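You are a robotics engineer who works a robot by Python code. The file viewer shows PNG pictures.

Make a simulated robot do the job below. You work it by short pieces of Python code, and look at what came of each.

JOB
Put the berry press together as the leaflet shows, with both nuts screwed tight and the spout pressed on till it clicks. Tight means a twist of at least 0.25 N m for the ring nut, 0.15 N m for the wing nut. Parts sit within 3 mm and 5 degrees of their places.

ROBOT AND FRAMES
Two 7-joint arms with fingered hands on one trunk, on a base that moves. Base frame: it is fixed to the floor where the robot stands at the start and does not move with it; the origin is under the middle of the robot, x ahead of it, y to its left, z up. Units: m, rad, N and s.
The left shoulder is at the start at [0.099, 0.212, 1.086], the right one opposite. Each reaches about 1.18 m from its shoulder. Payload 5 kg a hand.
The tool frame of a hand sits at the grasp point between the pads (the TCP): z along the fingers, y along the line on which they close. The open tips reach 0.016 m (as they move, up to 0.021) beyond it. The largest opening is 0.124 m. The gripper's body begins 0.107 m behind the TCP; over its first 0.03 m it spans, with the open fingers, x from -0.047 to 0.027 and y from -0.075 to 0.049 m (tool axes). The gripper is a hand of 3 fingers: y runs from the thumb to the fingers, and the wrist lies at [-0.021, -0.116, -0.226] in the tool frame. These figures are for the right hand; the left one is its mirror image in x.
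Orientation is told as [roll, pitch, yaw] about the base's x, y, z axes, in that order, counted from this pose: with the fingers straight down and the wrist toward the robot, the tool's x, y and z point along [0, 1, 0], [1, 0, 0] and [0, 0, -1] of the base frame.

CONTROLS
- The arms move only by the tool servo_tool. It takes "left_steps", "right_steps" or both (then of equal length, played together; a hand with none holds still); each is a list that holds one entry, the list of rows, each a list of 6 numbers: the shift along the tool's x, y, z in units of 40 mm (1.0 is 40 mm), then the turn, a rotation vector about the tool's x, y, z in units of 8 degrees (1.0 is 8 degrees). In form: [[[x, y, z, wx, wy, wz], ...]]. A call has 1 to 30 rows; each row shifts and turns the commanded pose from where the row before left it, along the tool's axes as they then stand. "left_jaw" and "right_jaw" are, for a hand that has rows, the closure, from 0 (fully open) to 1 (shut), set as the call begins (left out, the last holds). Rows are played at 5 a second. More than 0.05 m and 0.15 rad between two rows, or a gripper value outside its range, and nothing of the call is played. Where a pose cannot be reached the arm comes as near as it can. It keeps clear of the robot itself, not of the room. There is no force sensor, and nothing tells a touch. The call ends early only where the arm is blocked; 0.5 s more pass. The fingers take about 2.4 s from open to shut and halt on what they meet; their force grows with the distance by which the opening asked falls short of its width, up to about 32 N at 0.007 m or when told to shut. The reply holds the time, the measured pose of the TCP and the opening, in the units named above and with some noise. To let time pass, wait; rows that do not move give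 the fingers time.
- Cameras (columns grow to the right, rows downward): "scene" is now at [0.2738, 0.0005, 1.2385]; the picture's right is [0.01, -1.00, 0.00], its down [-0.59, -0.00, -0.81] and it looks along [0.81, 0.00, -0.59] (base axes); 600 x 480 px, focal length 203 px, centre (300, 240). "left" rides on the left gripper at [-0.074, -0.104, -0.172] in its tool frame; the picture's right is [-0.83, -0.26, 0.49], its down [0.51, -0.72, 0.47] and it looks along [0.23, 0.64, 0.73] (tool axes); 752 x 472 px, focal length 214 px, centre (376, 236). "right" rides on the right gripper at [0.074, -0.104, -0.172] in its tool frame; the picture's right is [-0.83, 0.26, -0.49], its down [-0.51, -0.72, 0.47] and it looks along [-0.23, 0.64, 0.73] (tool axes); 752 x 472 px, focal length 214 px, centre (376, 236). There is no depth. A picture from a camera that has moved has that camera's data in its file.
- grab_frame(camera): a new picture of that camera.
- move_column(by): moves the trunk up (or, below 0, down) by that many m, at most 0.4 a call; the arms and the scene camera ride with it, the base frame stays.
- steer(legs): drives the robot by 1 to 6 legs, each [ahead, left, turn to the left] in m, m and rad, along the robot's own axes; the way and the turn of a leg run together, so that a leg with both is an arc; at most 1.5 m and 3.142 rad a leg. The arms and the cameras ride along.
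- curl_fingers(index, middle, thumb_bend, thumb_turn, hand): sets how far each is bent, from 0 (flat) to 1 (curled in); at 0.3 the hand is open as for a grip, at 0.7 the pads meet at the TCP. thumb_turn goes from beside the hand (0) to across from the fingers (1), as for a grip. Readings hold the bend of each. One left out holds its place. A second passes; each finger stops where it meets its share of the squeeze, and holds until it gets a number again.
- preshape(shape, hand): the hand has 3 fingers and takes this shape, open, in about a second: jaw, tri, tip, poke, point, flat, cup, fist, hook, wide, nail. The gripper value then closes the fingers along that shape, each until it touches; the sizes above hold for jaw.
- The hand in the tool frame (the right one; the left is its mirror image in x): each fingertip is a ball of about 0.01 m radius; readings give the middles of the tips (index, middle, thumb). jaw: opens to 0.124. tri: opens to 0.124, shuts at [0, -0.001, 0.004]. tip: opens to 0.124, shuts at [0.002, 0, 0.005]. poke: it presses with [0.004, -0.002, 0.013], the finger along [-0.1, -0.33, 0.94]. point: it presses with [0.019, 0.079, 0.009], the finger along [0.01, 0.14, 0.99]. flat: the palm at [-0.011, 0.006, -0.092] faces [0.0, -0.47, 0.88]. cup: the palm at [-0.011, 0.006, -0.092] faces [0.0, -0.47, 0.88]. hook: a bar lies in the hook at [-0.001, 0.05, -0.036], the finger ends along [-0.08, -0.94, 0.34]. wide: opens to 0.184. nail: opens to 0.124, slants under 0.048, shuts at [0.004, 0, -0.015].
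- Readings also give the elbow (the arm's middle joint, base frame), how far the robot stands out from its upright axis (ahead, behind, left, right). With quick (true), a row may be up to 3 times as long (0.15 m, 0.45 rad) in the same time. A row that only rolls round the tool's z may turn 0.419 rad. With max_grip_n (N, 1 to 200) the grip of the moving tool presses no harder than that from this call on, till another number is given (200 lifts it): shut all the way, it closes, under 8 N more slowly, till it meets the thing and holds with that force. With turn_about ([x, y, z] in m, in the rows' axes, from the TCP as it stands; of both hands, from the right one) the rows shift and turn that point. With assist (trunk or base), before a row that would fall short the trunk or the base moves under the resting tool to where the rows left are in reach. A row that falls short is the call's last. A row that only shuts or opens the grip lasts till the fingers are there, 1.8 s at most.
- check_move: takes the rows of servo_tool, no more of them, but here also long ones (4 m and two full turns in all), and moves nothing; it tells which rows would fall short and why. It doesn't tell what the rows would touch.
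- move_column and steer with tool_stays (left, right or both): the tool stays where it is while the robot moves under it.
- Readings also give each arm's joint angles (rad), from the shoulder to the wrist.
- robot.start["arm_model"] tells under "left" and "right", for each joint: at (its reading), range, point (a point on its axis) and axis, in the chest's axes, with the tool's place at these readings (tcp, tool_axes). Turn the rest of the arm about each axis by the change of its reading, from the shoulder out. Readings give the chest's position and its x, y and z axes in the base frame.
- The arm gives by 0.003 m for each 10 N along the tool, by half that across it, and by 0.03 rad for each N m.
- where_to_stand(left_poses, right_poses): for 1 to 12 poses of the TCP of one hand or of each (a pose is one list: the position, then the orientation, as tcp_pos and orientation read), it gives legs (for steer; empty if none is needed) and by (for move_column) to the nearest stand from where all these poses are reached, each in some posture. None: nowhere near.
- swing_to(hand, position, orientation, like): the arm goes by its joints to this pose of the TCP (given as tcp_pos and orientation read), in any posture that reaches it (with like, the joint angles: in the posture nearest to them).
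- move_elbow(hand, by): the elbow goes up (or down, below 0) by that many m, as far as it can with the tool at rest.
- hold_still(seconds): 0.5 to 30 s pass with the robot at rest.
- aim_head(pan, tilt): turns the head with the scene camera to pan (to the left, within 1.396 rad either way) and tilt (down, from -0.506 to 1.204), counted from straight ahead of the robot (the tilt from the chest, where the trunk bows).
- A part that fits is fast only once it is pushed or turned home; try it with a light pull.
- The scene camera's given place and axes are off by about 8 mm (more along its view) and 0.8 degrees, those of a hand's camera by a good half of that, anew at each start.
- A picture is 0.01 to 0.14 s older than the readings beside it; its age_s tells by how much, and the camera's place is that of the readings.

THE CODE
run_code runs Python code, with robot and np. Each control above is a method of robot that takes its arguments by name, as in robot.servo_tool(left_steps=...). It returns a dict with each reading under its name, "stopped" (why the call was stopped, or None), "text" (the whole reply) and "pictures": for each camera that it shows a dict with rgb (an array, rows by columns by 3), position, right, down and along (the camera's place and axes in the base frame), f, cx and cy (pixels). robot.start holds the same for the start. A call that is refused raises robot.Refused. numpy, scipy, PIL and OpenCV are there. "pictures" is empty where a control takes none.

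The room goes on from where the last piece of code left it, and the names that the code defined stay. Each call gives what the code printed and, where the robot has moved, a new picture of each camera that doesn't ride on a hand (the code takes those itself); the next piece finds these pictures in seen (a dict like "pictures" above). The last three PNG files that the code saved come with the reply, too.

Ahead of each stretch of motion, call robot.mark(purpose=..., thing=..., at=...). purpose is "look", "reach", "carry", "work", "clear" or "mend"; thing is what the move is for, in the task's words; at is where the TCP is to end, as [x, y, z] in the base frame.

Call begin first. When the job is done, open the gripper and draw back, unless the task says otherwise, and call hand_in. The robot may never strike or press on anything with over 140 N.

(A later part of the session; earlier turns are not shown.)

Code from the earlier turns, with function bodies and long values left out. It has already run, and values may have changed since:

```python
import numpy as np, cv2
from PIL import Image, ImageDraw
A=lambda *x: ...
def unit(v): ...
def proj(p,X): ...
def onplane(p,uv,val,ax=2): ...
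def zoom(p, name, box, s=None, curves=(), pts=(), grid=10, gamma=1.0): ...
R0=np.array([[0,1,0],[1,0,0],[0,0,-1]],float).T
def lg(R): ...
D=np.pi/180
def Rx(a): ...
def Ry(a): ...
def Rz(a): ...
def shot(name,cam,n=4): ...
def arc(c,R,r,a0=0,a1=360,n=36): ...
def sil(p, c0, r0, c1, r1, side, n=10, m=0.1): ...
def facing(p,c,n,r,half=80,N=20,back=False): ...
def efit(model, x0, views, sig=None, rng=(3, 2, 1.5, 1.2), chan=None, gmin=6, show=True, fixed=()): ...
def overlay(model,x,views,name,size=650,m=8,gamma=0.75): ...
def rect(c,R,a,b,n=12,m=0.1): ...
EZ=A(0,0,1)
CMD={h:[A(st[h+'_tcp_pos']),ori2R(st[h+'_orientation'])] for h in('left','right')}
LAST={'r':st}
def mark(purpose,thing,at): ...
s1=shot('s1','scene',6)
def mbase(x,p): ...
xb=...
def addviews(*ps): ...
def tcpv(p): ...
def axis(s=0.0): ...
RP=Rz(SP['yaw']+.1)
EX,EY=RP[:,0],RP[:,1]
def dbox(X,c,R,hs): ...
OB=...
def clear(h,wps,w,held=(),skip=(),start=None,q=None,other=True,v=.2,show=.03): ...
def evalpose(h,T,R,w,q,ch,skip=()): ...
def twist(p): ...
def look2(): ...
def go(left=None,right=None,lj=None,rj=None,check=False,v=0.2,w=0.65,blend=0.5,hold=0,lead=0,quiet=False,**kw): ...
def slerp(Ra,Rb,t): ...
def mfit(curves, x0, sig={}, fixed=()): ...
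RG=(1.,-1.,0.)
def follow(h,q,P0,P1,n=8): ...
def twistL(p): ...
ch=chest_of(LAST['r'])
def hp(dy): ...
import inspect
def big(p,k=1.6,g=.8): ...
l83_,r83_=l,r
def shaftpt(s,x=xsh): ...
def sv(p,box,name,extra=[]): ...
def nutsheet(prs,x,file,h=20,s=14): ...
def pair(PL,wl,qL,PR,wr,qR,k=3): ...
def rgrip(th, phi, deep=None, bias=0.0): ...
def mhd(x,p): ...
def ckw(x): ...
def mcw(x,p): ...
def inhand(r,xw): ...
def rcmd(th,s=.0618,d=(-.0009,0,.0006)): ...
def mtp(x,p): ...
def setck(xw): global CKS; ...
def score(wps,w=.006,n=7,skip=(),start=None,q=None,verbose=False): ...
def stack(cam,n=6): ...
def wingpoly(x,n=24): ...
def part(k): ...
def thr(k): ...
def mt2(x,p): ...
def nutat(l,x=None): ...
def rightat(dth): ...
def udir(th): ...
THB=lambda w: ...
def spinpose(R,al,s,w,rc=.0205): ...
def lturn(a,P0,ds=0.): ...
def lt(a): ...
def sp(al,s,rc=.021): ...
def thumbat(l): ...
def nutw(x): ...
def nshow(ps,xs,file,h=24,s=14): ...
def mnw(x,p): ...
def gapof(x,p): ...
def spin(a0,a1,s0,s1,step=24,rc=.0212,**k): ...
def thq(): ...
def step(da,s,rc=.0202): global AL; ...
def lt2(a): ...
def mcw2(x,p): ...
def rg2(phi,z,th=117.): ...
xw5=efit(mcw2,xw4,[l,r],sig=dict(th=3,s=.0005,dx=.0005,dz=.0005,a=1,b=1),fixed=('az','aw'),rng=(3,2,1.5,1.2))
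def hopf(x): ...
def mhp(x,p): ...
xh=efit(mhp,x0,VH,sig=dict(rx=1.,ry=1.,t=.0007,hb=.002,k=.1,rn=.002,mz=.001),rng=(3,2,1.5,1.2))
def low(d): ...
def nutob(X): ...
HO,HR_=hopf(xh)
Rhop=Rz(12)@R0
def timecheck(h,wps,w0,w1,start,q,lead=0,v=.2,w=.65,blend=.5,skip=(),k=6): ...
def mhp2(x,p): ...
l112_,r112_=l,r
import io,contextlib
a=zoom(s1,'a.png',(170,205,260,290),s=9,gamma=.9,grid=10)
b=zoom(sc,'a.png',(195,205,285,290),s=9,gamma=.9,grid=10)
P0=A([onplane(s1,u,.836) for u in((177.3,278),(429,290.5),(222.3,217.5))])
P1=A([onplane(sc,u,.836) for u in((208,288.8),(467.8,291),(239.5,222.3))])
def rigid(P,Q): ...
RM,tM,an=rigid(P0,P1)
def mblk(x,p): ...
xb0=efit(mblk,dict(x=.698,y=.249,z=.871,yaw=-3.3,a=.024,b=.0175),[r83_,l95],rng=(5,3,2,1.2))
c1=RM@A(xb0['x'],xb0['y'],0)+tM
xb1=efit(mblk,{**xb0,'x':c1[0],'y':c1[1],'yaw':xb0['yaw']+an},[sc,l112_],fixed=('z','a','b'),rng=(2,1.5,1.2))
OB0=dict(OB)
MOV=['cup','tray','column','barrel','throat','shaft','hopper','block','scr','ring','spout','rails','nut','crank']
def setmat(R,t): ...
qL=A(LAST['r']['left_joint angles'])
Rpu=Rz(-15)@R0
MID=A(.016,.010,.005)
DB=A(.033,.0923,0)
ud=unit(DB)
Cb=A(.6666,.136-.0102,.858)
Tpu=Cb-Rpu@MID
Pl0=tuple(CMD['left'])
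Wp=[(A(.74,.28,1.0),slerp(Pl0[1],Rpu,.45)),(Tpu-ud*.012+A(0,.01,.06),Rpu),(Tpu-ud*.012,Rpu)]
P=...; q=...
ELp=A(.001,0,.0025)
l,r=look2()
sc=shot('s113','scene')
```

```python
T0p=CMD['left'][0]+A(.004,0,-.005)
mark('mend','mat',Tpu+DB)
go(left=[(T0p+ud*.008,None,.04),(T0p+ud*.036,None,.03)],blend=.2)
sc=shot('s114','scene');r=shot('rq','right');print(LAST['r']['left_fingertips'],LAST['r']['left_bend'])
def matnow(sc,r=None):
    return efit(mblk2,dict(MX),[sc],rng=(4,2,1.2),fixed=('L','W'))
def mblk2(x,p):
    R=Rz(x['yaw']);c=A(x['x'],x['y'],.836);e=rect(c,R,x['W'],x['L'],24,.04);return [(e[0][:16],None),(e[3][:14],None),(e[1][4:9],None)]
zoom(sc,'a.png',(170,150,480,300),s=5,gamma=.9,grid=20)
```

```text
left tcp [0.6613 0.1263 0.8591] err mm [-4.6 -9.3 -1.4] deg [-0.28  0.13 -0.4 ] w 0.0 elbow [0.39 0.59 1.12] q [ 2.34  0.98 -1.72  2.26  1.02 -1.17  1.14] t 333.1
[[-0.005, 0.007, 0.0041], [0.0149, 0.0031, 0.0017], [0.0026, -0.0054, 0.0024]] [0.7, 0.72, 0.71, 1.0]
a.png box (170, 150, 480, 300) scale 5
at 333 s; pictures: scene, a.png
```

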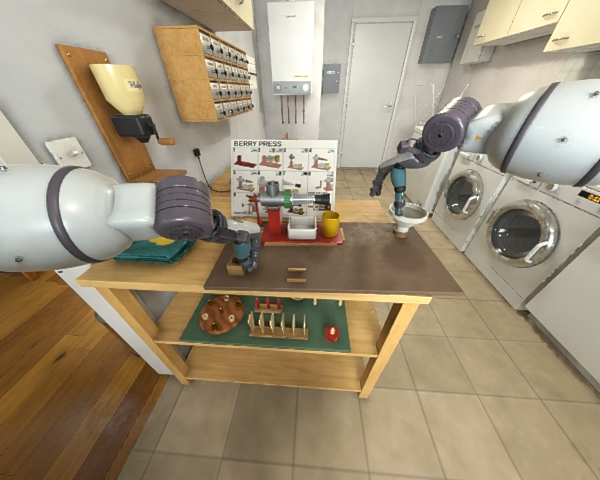

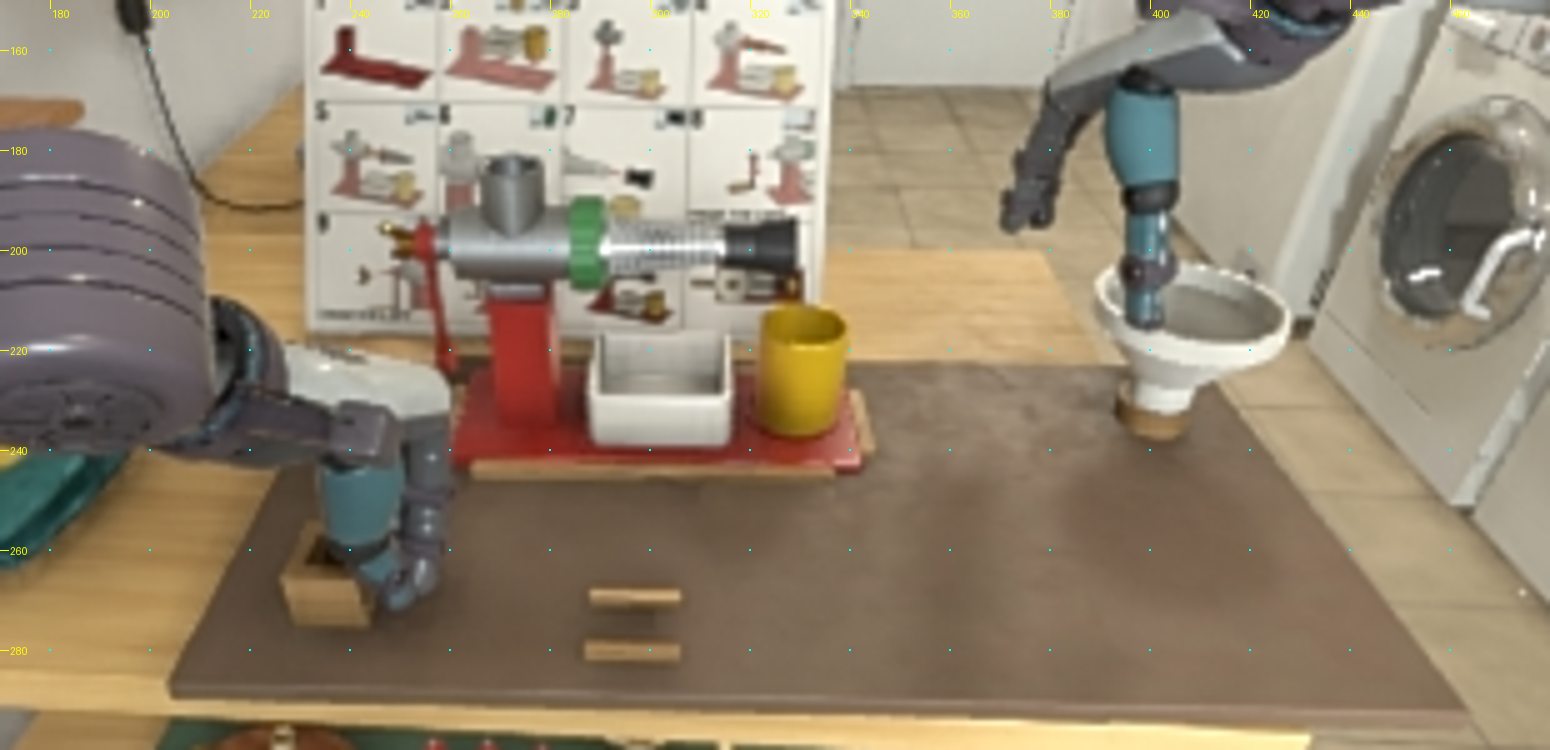

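```python
T1p=CMD['left'][0].copy()
go(left=[(T1p+A(.027,.076,0),None,.045)],blend=.4)
sc=shot('s115','scene');print(LAST['r']['left_fingertips'],LAST['r']['left_bend'])
a=zoom(sc,'a.png',(170,170,450,300),s=6,gamma=.9,grid=10);b=zoom(s1,'a.png',(170,170,450,300),s=6,gamma=.9,grid=10)
Image.fromarray(np.vstack([a,b])).save('a.png')
print(proj(sc,P0).round(1))
```

```text
STOPPED stopped in row 9 (left hand): the arm was blocked; the commanded pose is now the measured one
left tcp [0.6715 0.1616 0.8583] err mm [-21.4 -49.9  -2.2] deg [-2.24  0.64 -1.91] w 0.0 elbow [0.36 0.61 1.12] q [ 2.3   1.06 -1.72  2.22  1.06 -1.08  1.03] t 337.5
clock: 337.5
left_tcp_pos: [0.6728, 0.1612, 0.8588]
left_orientation: [-0.042, 0.0, -0.295]
left_gripper_width: 0.0
left_shape: jaw
left_bend: [0.7, 0.72, 0.7, 1.0]
left_fingertips: [[-0.008, 0.0075, 0.0044], [0.0139, 0.0041, 0.0027], [0.0009, -0.0045, 0.0034]]
left_joint angles: [2.302, 1.061, -1.716, 2.222, 1.063, -1.077, 1.026]
left_elbow: [0.3605, 0.6116, 1.1165]
right_tcp_pos: [0.8602, -0.2743, 0.9518]
right_orientation: [0.0, 0.0, 0.207]
right_gripper_width: 0.1166
right_shape: jaw
right_bend: [0.31, 0.3, 0.34, 0.97]
right_fingertips: [[0.0079, 0.0697, 0.0046], [-0.015, 0.0719, 0.0058], [0.0002, -0.0724, 0.0023]]
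right_joint angles: [2.475, 0.956, -1.772, 1.684, -1.759, 1.026, -2.539]
right_elbow: [0.3907, -0.5839, 1.1714]
left joints allow a turn about the tool's z of: [3.84, -2.094]
trunk travel left (down, up): [-0.278, 0.285]
robot x, y, heading: [-0.0033, 0.0004, -0.003]
stands out: [0.958, 0.296, 0.691, 0.669]
chest position: [0.0821, 0.0003, 1.1044]
chest axes: [[0.8105, 0.0005, -0.5857], [-0.0006, 1.0, 0.0], [0.5857, 0.0004, 0.8105]]
head pan, tilt: [0.005, 0.628]
stopped in row 9 (left hand): the arm was blocked; the commanded pose is now the measured one
Traceback (most recent call last):
  File "code219", line 2, in <module>
    go(left=[(T1p+A(.027,.076,0),None,.045)],blend=.4)
    ~~^^^^^^^^^^^^^^^^^^^^^^^^^^^^^^^^^^^^^^^^^^^^^^^^
  File "code88", line 18, in go
    if r['stopped']: print(r['text']); raise RuntimeError('stopped')
                                       ^^^^^^^^^^^^^^^^^^^^^^^^^^^^^
RuntimeError: stopped
at 338 s; pictures: scene
```

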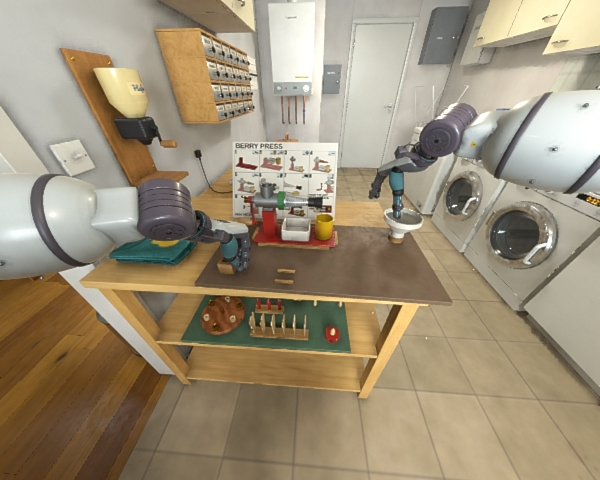

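```python
rr=LAST['r']
def sync(h):
    rr=LAST['r'];o=rr[h+'_orientation'];CMD[h]=[A(rr[h+'_tcp_pos']),Rz(o[2]/D)@Ry(o[1]/D)@Rx(o[0]/D)@R0]
sync('left')
l,r=look2();sc=shot('s115','scene')
with contextlib.redirect_stdout(io.StringIO()): addviews(sc)
print(twistL(l),twist(r),tcpv(r)[0])
a=zoom(sc,'a.png',(170,170,470,310),s=5.6,gamma=.9,grid=10)
Image.fromarray(np.vstack([big(l),big(r)])).save('b.png')
print(proj(sc,P0).round(1))
```

```text
(array([-0.8, -0.3, -0.3]), array([ 0.43, -0.15, -0.21])) (array([-4.7, -2.2, -3. ]), array([ 0.15,  0.  , -0.44])) [ 0.8555 -0.2802  0.9542]
a.png box (170, 170, 470, 310) scale 5.6
[[177.6 279.8]
 [425.8 291.5]
 [221.9 219.2]]
at 342 s; pictures: a.png, b.png
```

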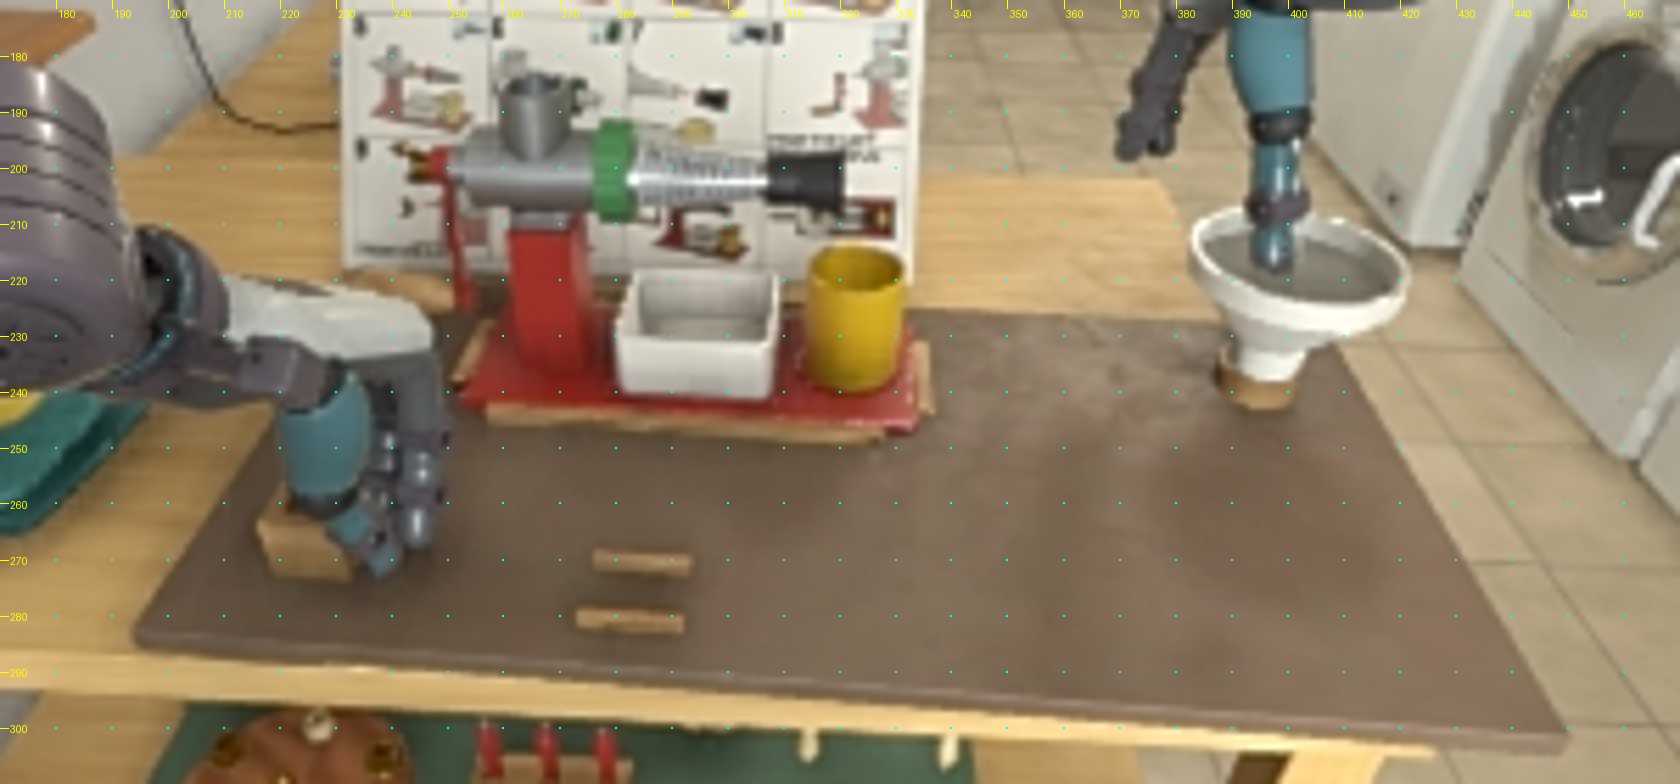

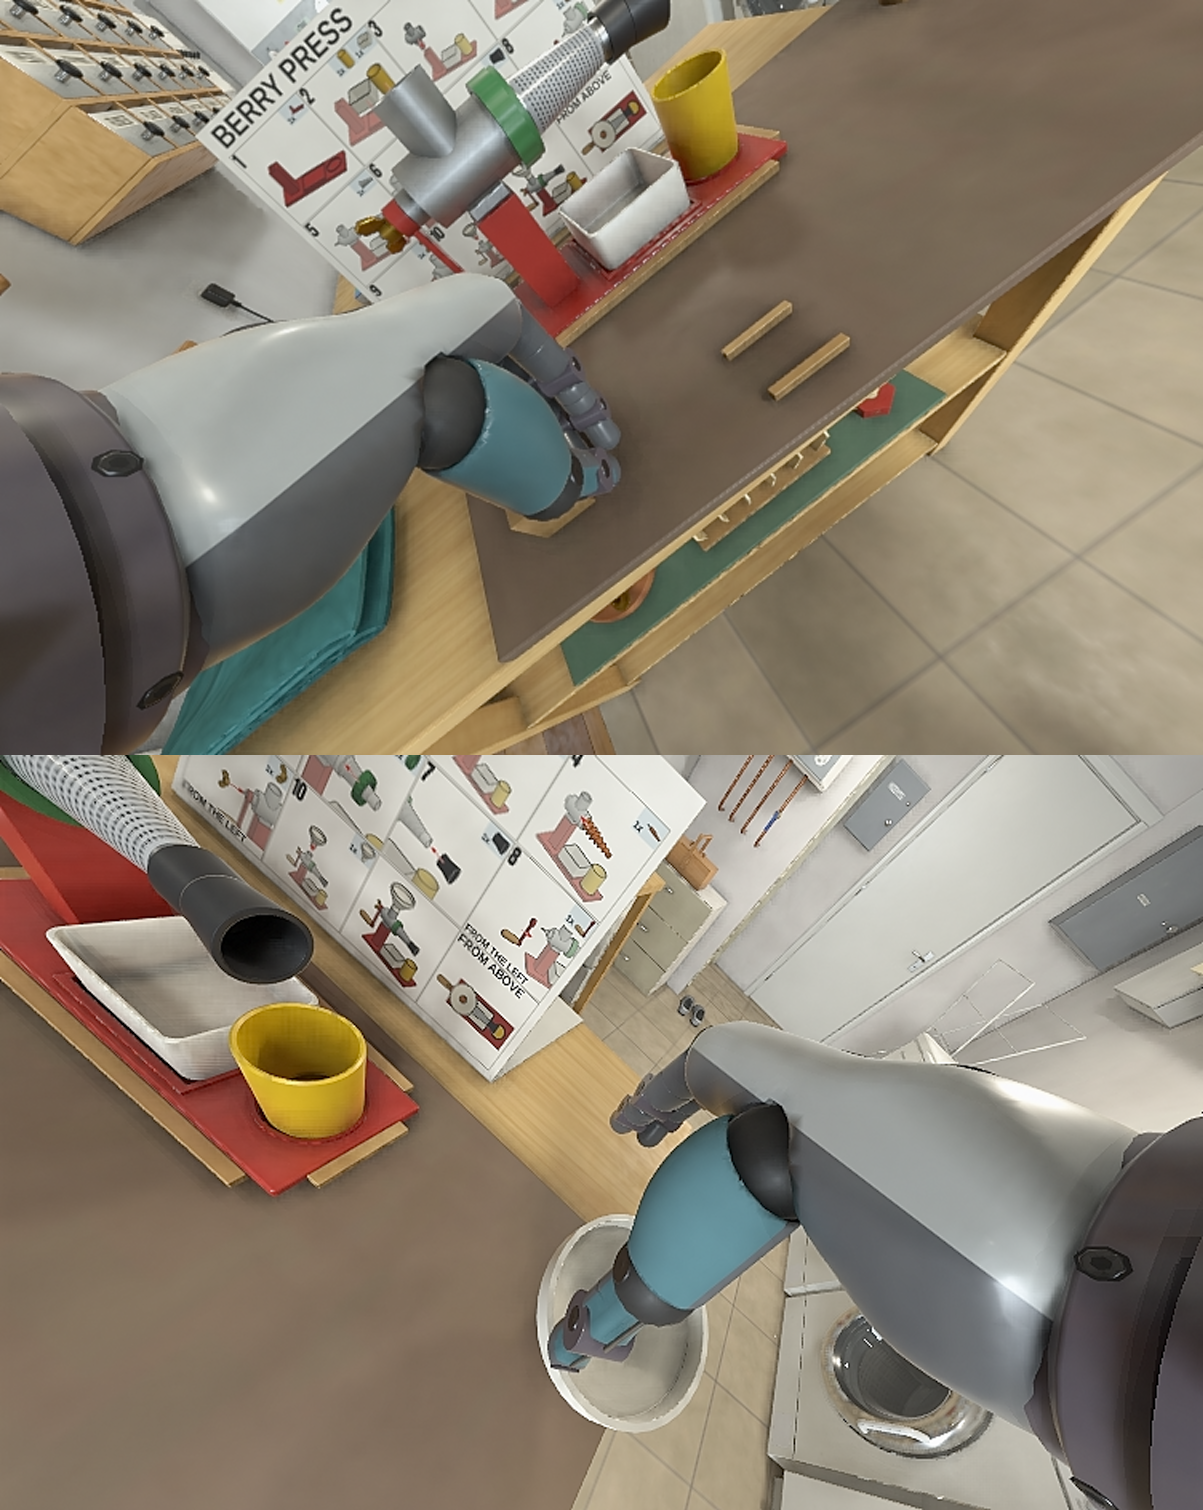

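```python
l115_,r115_=l,r
MC=(P0[1]+P0[2])/2;MW=np.linalg.norm(P0[2]-P0[0])/2;ML=np.linalg.norm(P0[1]-P0[0])/2;MY=np.degrees(np.arctan2(*(P0[0]-P0[1])[[1,0]]))-90
print(MC,MW,ML,MY)
def matpose(sc,uv):
    P=A([onplane(sc,u,.836) for u in uv]);R,t,an=rigid(P0[:len(uv)],P)
    print('yaw %.1f'%an,'centre',((R@MC+t-MC)*1000).round(0),'corners',((P0@R.T+t-P0)*1000).round(0)[:,:2].tolist(),'throat',((R@axis(0)+t-axis(0))*1000).round(0),'hopper',((R@HO+t-HO)*1000).round(0),'res',((P0[:len(uv)]@R.T+t-P)*1000).round(1)[:,:2].tolist());return R,t
RM,tM=matpose(sc,[(193.8,283.2),(449.7,300.2)]);setmat(RM,tM)
def mhp3(x,p):
    o,R=hopf(x);n=R[:,2]
    if p['cam']=='scene': return [(facing(p,o-n*x['hb'],n,x['R'],60,16),None),(arc(o,R,x['R'],40,100,8),None),(arc(o,R,x['R'],-110,-50,8),None)]
    return [(arc(o,R,x['R'],40,215,30),None)]
h=RM@HO+tM;xh2=efit(mhp3,{**xh,'x':h[0],'y':h[1]},[r],sig=dict(z=.0005,rx=.5,ry=.5),fixed=[k for k in xh if k not in('x','y','z','rx','ry')],rng=(4,2,1.5,1.2))
overlay(mhp3,xh2,[r,sc],'a.png',size=700)
T,R=tcpv(l);print('left middle tip',T+R@A(rr['left_fingertips'][1]),'block',RM@A(.6993,.248,.87)+tM)
print(evalpose('left',T,R,0,A(rr['left_joint angles']),ch)[2])
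```

```text
[ 0.7801 -0.0126  0.836 ] 0.16162701315444336 0.328929547252528 -3.606403864719155
yaw -1.3 centre [-20. -51.  -0.] corners [[-12.0, -48.0], [-27.0, -47.0], [-13.0, -55.0]] throat [-16. -53.  -0.] hopper [-26. -53.  -0.] res [[0.1, 1.6], [-0.1, -1.6]]
x=0.8324(0.0002) y=-0.3340(0.0002) z=0.9232(0.0008) rx=-1.2059(1.0507) ry=1.0591(0.6393) | n 29 med 0.25
left middle tip [0.68   0.1729 0.8553] block [0.6853 0.1987 0.87  ]
middle-block -4 thumb-block 4 middle-table 6 index-table 7
at 342 s; pictures: a.png
```

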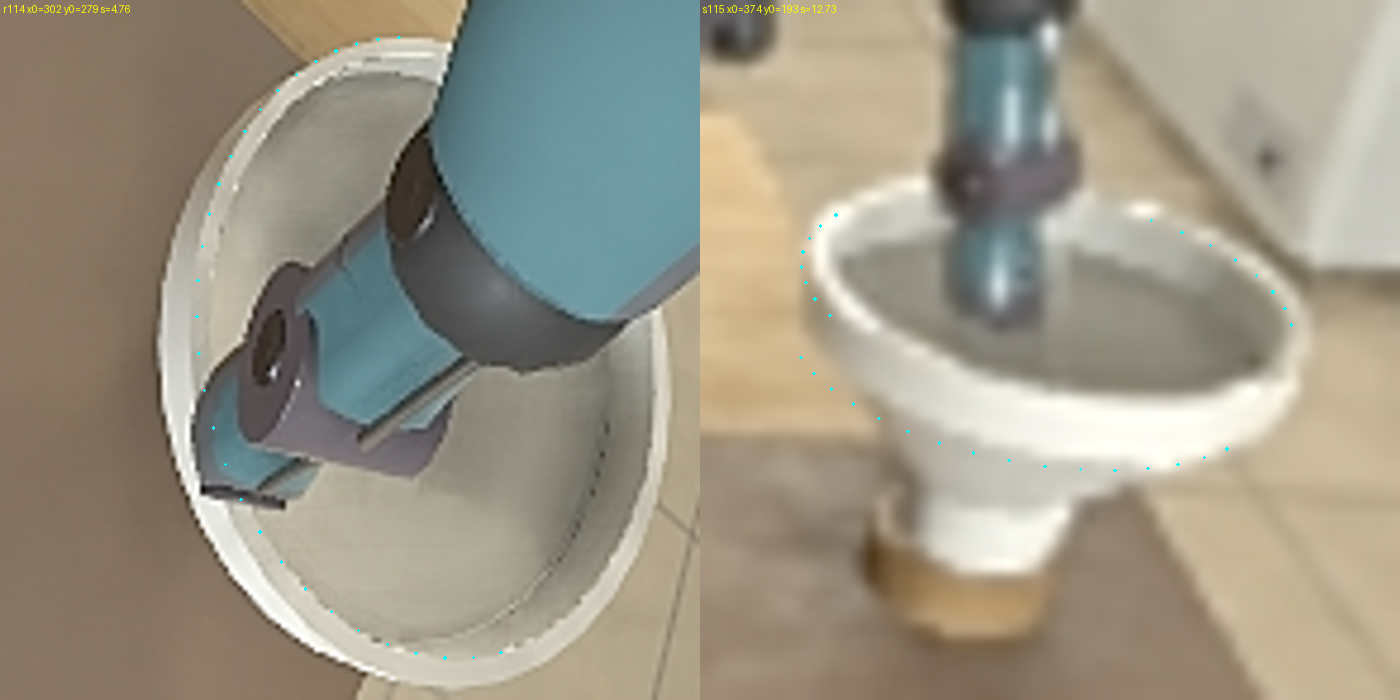

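```python
r0_=robot.start['pictures']['right']
print(robot.start['right_fingertips'],robot.start['right_bend'],robot.start['right_gripper_width'])
Image.fromarray(np.hstack([zoom(p,'a.png',(320,190,480,400),s=4,gamma=.7) for p in({'rgb':r0_['rgb']},r112_,r)])).save('a.png')
```

```text
[[0.009, 0.0715, 0.0042], [-0.0157, 0.0722, 0.0051], [0.0003, -0.0723, 0.0015]] [0.3, 0.3, 0.3, 0.97] 0.1237
a.png box (320, 190, 480, 400) scale 4
a.png box (320, 190, 480, 400) scale 4
a.png box (320, 190, 480, 400) scale 4
at 342 s; pictures: a.png
```

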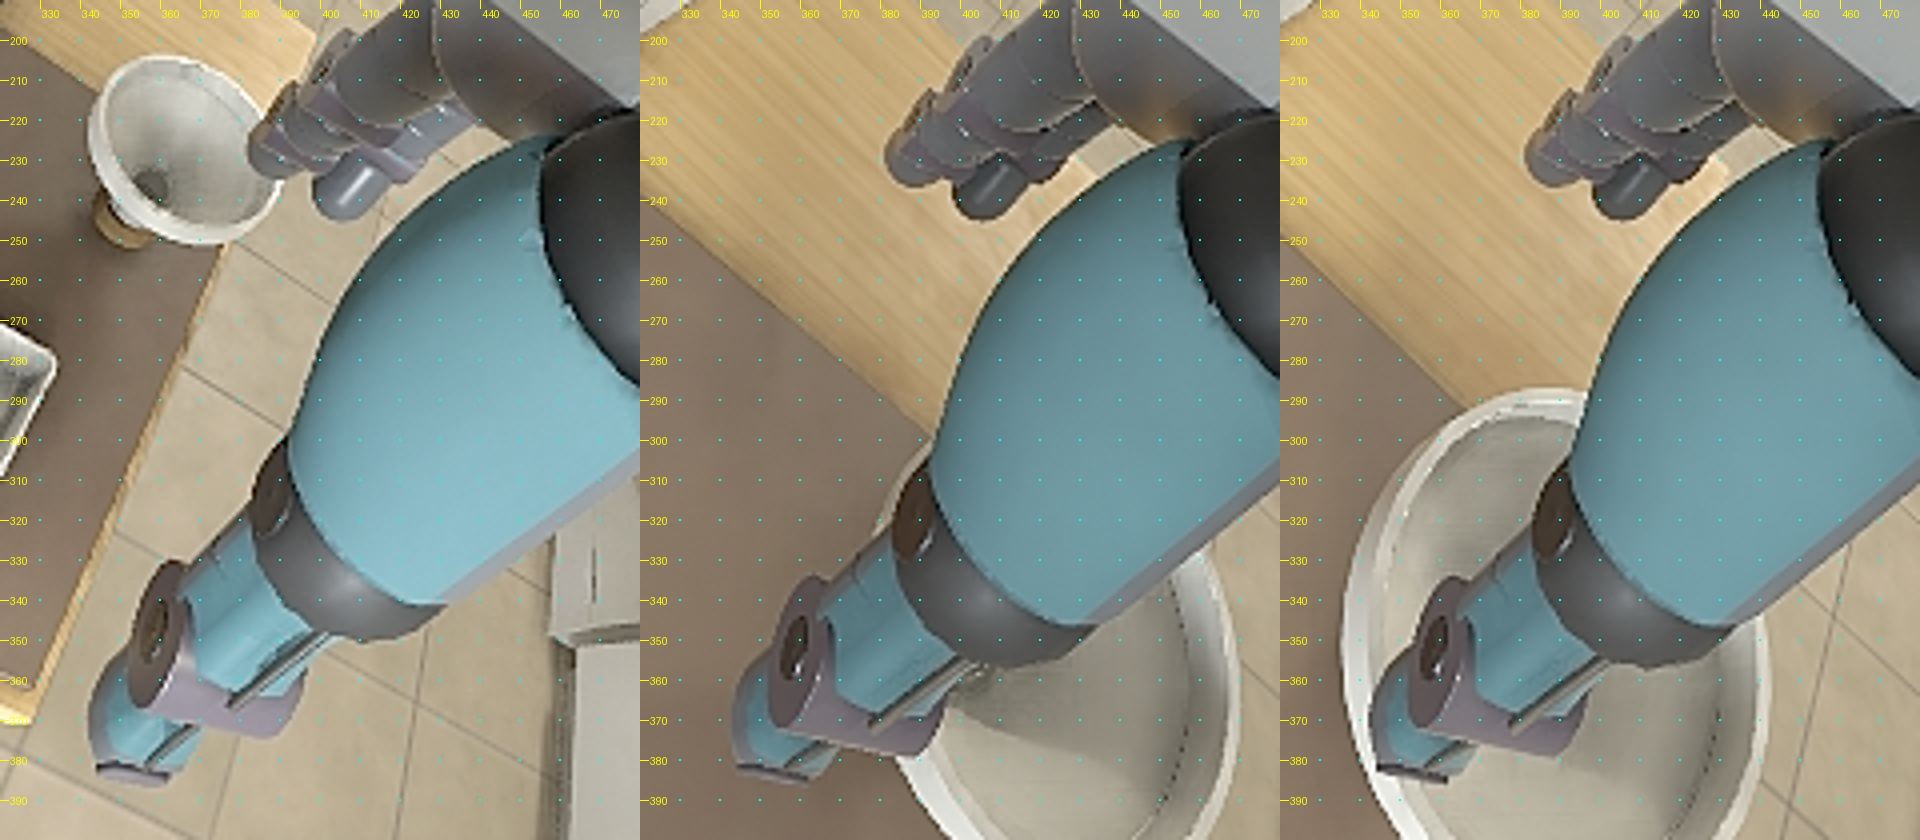

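```python
def mhp3(x,p):
    o,R=hopf(x);n=R[:,2]
    if p['cam']=='scene': return [(facing(p,o-n*x['hb'],n,x['R'],60,16),None)]
    return [(facing(p,o-n*x['hb'],n,x['R'],65,20),None),(facing(p,o,n,x['R'],75,24,back=True)[IDX],None)]
IDX=slice(0,24)
xh2={**xh,'x':h[0],'y':h[1]}
print(proj(r,mhp3(xh2,r)[1][0]).round()[::3])
IDX=[i for i,u in enumerate(proj(r,mhp3(xh2,r)[1][0])) if u[1]>352]
xh2=efit(mhp3,xh2,[r],sig=dict(z=.0005,rx=.5,ry=.5),fixed=[k for k in xh if k not in('x','y','z','rx','ry')],rng=(4,2,1.5,1.2))
overlay(mhp3,xh2,[r,sc],'a.png',size=700,m=25)
# throat now, from the left camera
def mth(x,p):
    c=A(x['x'],x['y'],x['z'])
    return [(sil(p,c-EZ*.003,x['ro'],c-EZ*.022,x['ro'],k,8),None) for k in(1,-1)]+[(facing(p,c,EZ,x['ro'],70,14),None),(facing(p,c,EZ,x['ro'],60,12,back=True),None)]
c0=axis(0)+EZ*.05
xt0=efit(mth,dict(x=c0[0],y=c0[1],z=c0[2],ro=.02),[l111,l95,l88],rng=(2,1.5,1.2))
c1=RM@A(xt0['x'],xt0['y'],xt0['z'])+tM
xt1=efit(mth,{**xt0,'x':c1[0],'y':c1[1]},[l],fixed=('z','ro'),sig=dict(x=.003,y=.003),rng=(3,2,1.5,1.2));print(c1)
overlay(mth,xt0,[l111,l95],'b.png',size=500);overlay(mth,xt1,[l,sc],'c.png',size=500)
```

```text
[[427. 404.]
 [438. 388.]
 [443. 368.]
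 [444. 348.]
 [439. 328.]
 [432. 311.]
 [421. 298.]
 [408. 288.]]
x=0.8304(0.0004) y=-0.3341(0.0003) z=0.9229(0.0011) rx=1.2070(0.7044) ry=-0.5512(0.8818) | n 28 med 0.18
x=0.8684(0.0001) y=0.1526(0.0002) z=1.0213(0.0001) ro=0.0198(0.0001) | n 115 med 0.29
x=0.8504(0.0011) y=0.0990(0.0001) | n 36 med 0.18
[0.8522 0.0995 1.0213]
at 342 s; pictures: a.png, b.png, c.png
```

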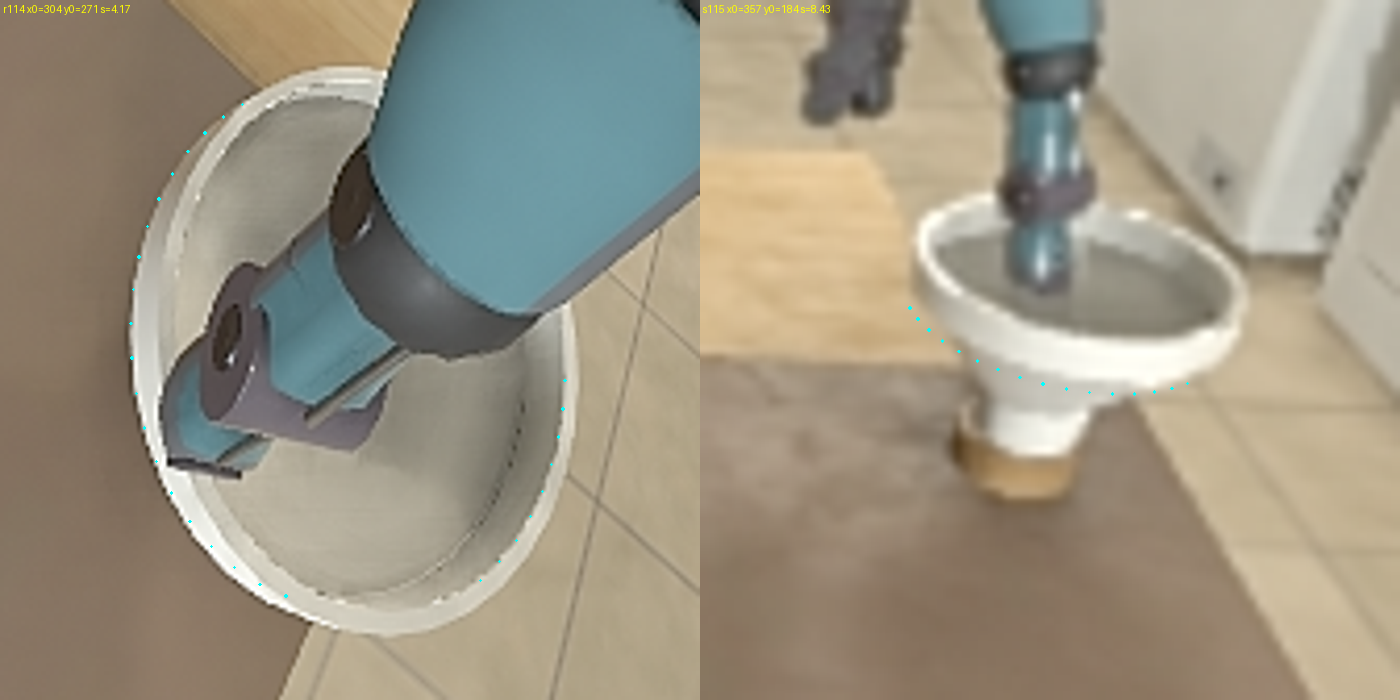

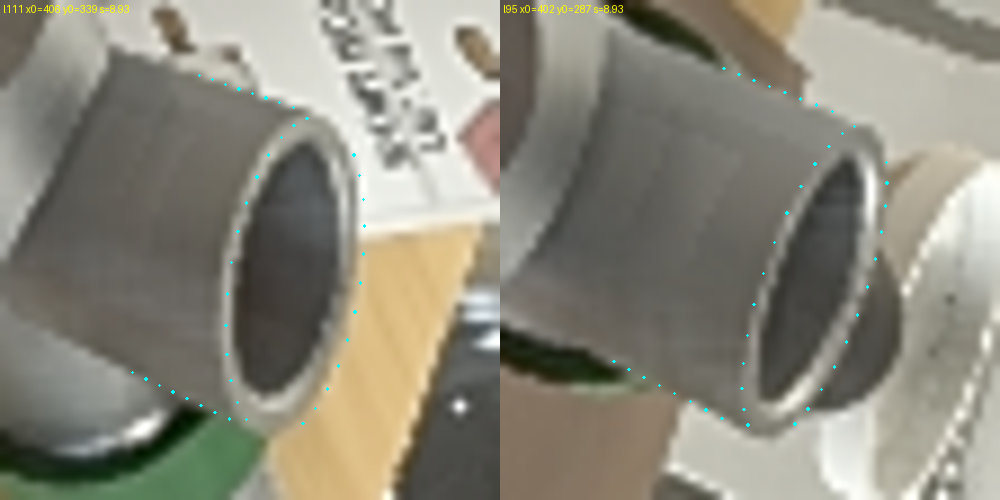

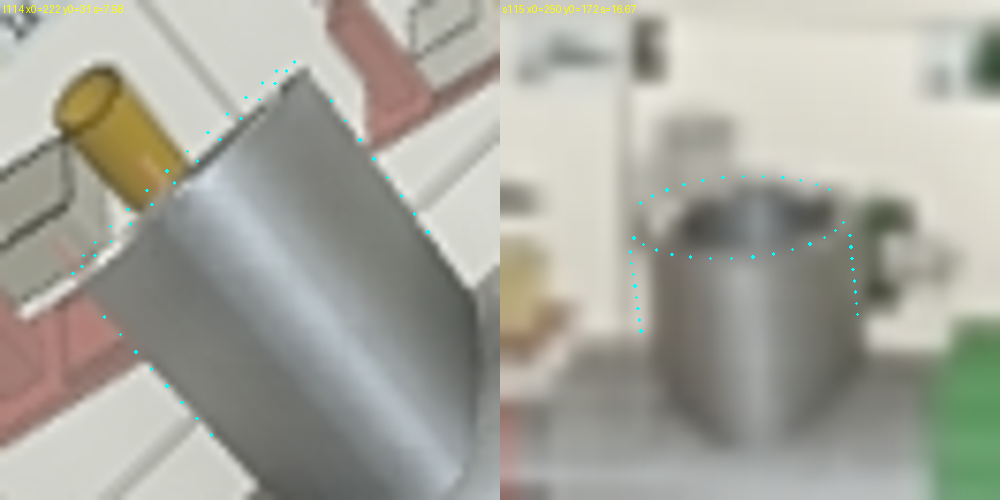

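```python
xh2=efit(mhp3,{**xh,'x':h[0]-.001,'y':h[1]-.001},[r],fixed=[k for k in xh if k not in('x','y')],rng=(1.5,1.2))
overlay(mhp3,xh2,[r,sc],'a.png',size=600,m=25)
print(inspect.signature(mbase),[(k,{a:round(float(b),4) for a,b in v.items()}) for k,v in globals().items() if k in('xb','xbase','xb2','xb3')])
def mpl(x,p):
    R=Rz(x['yaw']);e=rect(A(x['x'],x['y'],x['z']),R,x['a'],x['b'],24,.02);S=SEL[p['name']]
    return [(e[i][s],RG) for i,s in S]
SEL={'r88':[(3,slice(0,24)),(0,slice(0,8)),(2,slice(12,24))],'l88':[(2,slice(0,24)),(1,slice(14,24)),(3,slice(0,3))],'l87':[(2,slice(0,24)),(3,slice(0,7)),(1,slice(19,24))],
 'r114':[(3,slice(3,24)),(0,slice(0,24)),(1,slice(0,3))],'l114':[(3,slice(4,24)),(0,slice(0,9))]}
cb=axis(0)-EY*.058;x0=dict(x=cb[0],y=cb[1],z=.846,yaw=-3.3,a=.05,b=.127)
overlay(mpl,x0,[r88,l88,l87],'b.png',size=600,m=25)
```

```text
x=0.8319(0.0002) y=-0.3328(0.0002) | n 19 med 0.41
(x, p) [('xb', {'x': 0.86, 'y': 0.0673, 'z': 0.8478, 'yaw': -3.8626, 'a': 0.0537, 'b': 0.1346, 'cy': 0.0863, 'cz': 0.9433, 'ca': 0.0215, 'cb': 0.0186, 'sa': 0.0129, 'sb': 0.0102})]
at 342 s; pictures: a.png, b.png
```

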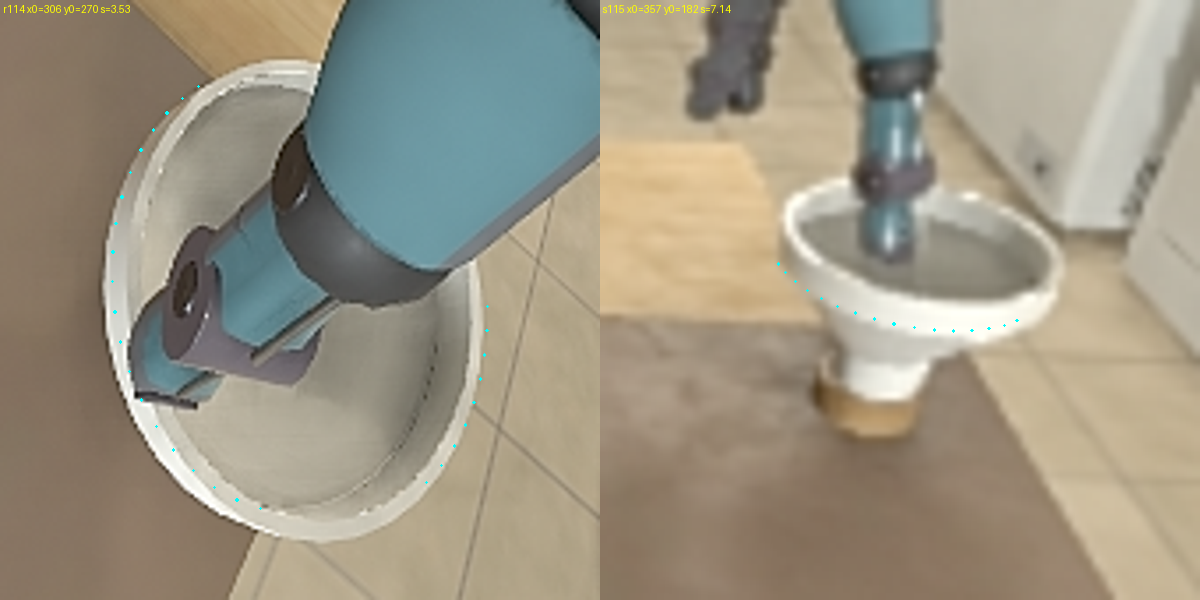

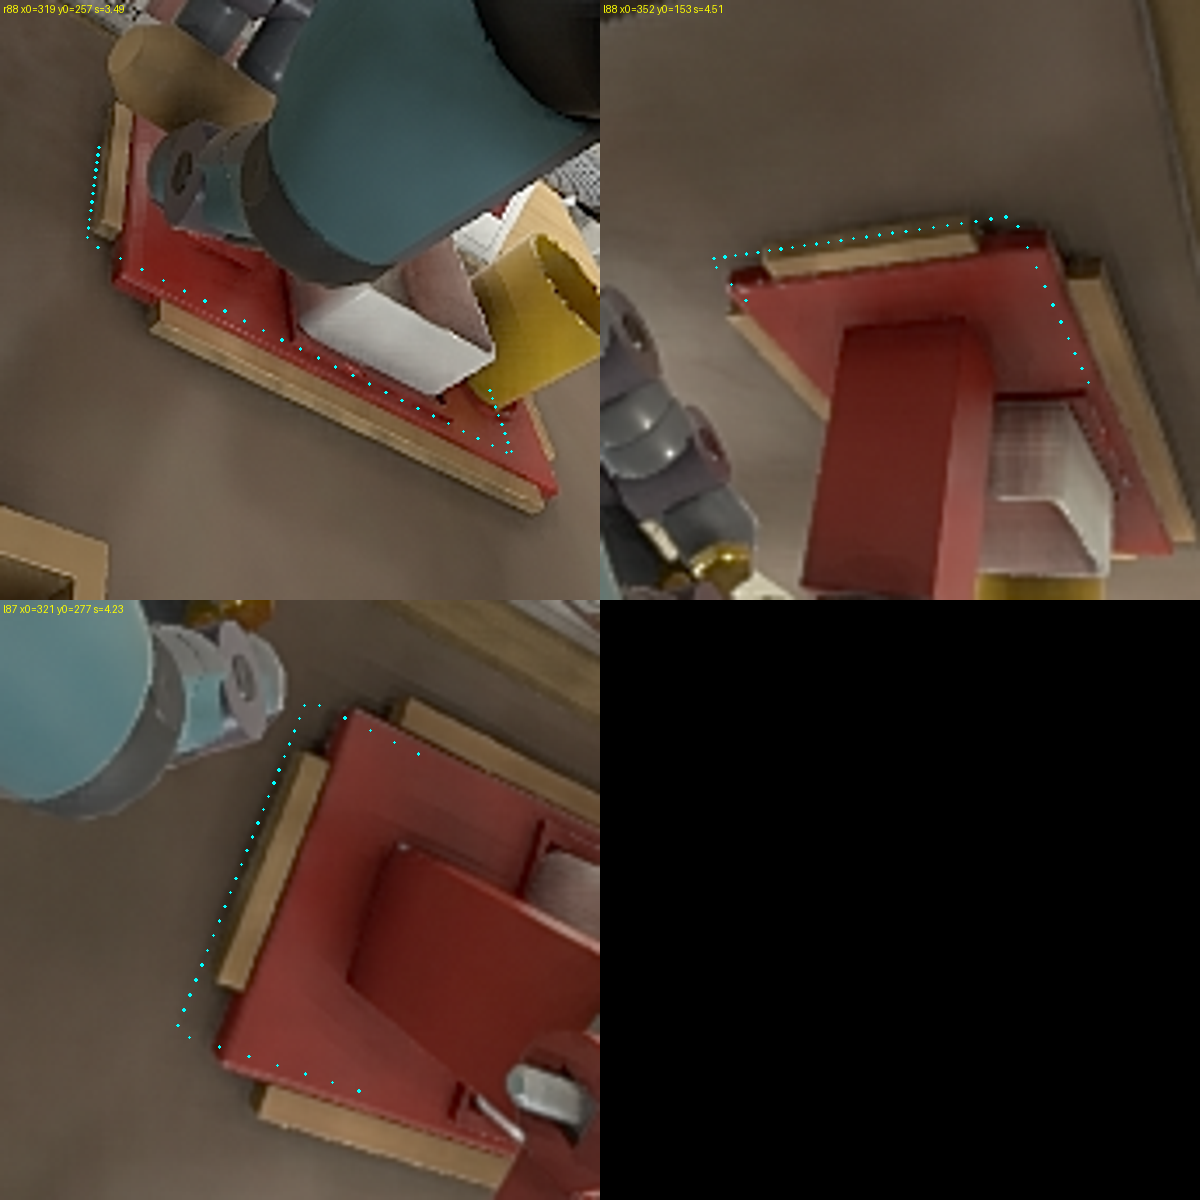

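```python
xp0=efit(mpl,{k:xb[k] for k in('x','y','z','yaw','a','b')},[r88,l88,l87],sig=dict(z=.001,a=.001,b=.001),rng=(3,2,1.5,1.2))
c1=RM@A(xp0['x'],xp0['y'],0)+tM
xp1=efit(mpl,{**xp0,'x':c1[0],'y':c1[1],'yaw':xp0['yaw']-1.3},[r,l],fixed=('z','a','b'),rng=(3,2,1.5,1.2))
overlay(mpl,xp1,[r,l],'b.png',size=750,m=15)
RM=Rz(xp1['yaw']-xp0['yaw']);tM=A(xp1['x'],xp1['y'],0)-RM@A(xp0['x'],xp0['y'],0);setmat(RM,tM)
print('throat',RM@A(xt0['x'],xt0['y'],1.0205)+tM,'hopper',RM@HO+tM)
s=4.76;pk=lambda P:[(302+u/s,279+v/s) for u,v in P]
near=lambda x,p:facing(p,hopf(x)[0]-hopf(x)[1][:,2]*x['hb'],hopf(x)[1][:,2],x['R'],100,60)
far=lambda x,p:facing(p,hopf(x)[0],hopf(x)[1][:,2],x['R'],130,80,back=True)
xh2=mfit([(r,near,pk([(157,350),(163,270),(188,180),(235,110),(176,455),(215,540),(285,620)])),(r,far,pk([(670,400),(660,490),(625,590),(560,660),(470,688),(400,37)]))],xh2,sig=dict(z=.001,rx=1,ry=1),fixed=[k for k in xh if k not in('x','y','z','rx','ry')])
```

```text
x=0.8621(0.0001) y=0.0661(0.0003) z=0.8438(0.0002) yaw=-3.7697(0.0815) a=0.0548(0.0001) b=0.1360(0.0003) | n 119 med 0.20
x=0.8432(0.0001) y=0.0127(0.0001) yaw=-5.2747(0.0528) | n 73 med 0.20
throat [0.8518 0.099  1.0205] hopper [ 0.8316 -0.3329  0.9298]
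x=0.8285(0.0002) y=-0.3310(0.0003) z=0.9315(0.0006) rx=0.1037(0.4694) ry=5.3086(0.8393) rms 0.61
at 342 s; pictures: b.png
```

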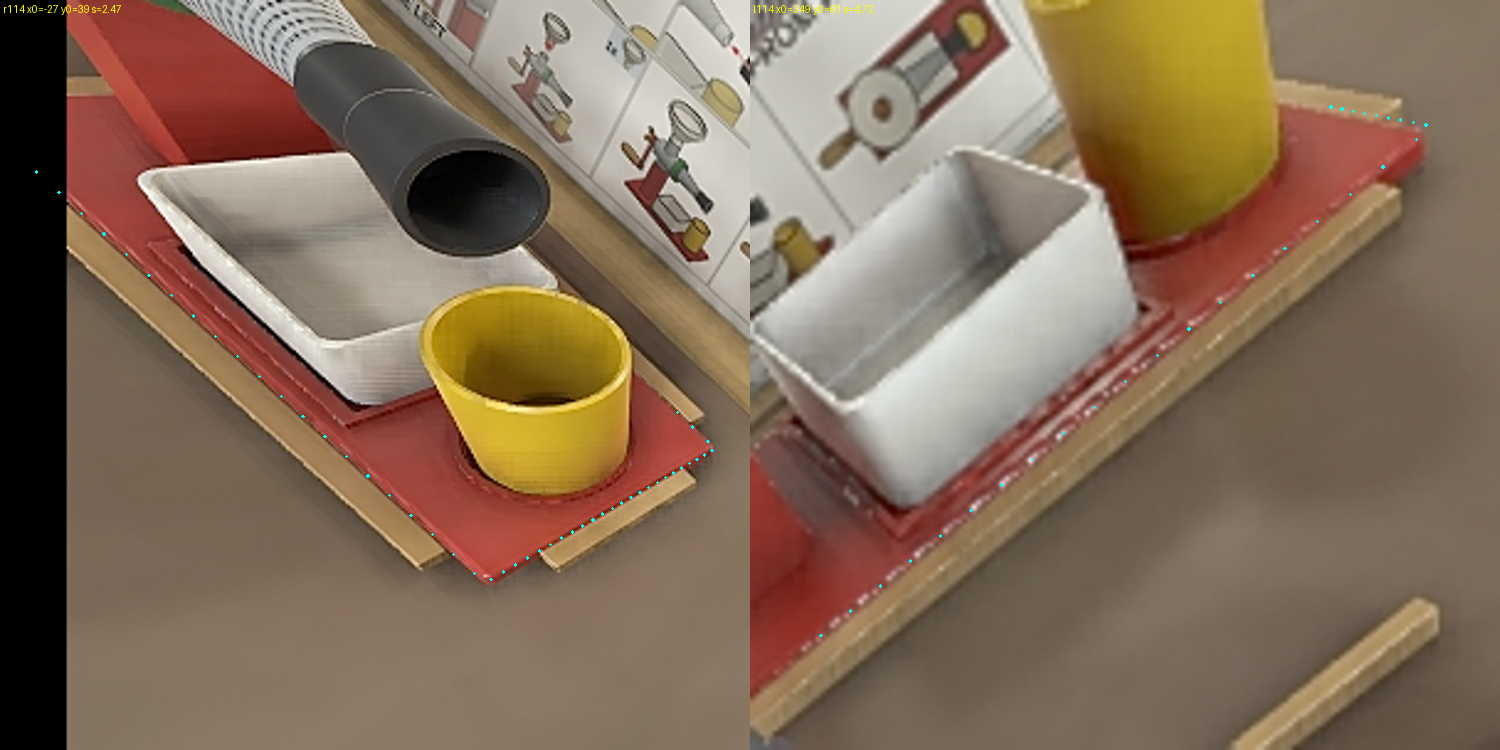

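```python
xh2=mfit([(r,near,pk([(157,350),(163,270),(188,180),(235,110),(176,455),(215,540),(285,620)])),(r,far,pk([(670,400),(660,490),(625,590),(560,660),(470,688),(400,37)]))],{**xh,'x':.8316,'y':-.3329},sig=dict(z=.0005,rx=.7,ry=.7,R=.001),fixed=[k for k in xh if k not in('x','y','z','rx','ry','R')])
EOh=CMD['right'][0]-tcpv(r)[0];print(EOh)
HO2=hopf(xh2)[0];Thop=A(HO2[0],HO2[1],.9225)-Rhop@A(-.002,-.0005,0)
mark('reach','hopper',Thop)
go(right=[(Thop+EOh+A(0,0,.031),Rhop,.1)],blend=.3)
l,r=look2();print(twist(r),tcpv(r)[0],Thop)
def mhp4(x,p):
    o,R=hopf(x);n=R[:,2];return [(facing(p,o-n*x['hb'],n,x['R'],75,24),None),(facing(p,o,n,x['R'],110,36,back=True),None)]
overlay(mhp4,xh2,[r],'a.png',size=900,m=14)
```

```text
x=0.8293(0.0004) y=-0.3321(0.0003) z=0.9298(0.0005) rx=0.5225(0.4853) ry=4.2922(0.9025) R=0.0580(0.0003) rms 0.63
[0.0048 0.002  0.003 ]
right tcp [ 0.8312 -0.3286  0.9548] err mm [-3.  -0.5 -1.8] deg [ 0.16  0.03 -0.42] w 0.1166 elbow [ 0.35 -0.61  1.16] q [ 2.47  1.06 -1.75  1.73 -1.74  1.03 -2.61] t 344.3
(array([-3.1, -0.5, -2.5]), array([ 0.15,  0.08, -0.45])) [ 0.8311 -0.3285  0.954 ] [ 0.8294 -0.3301  0.9225]
at 345 s; pictures: scene, a.png
```

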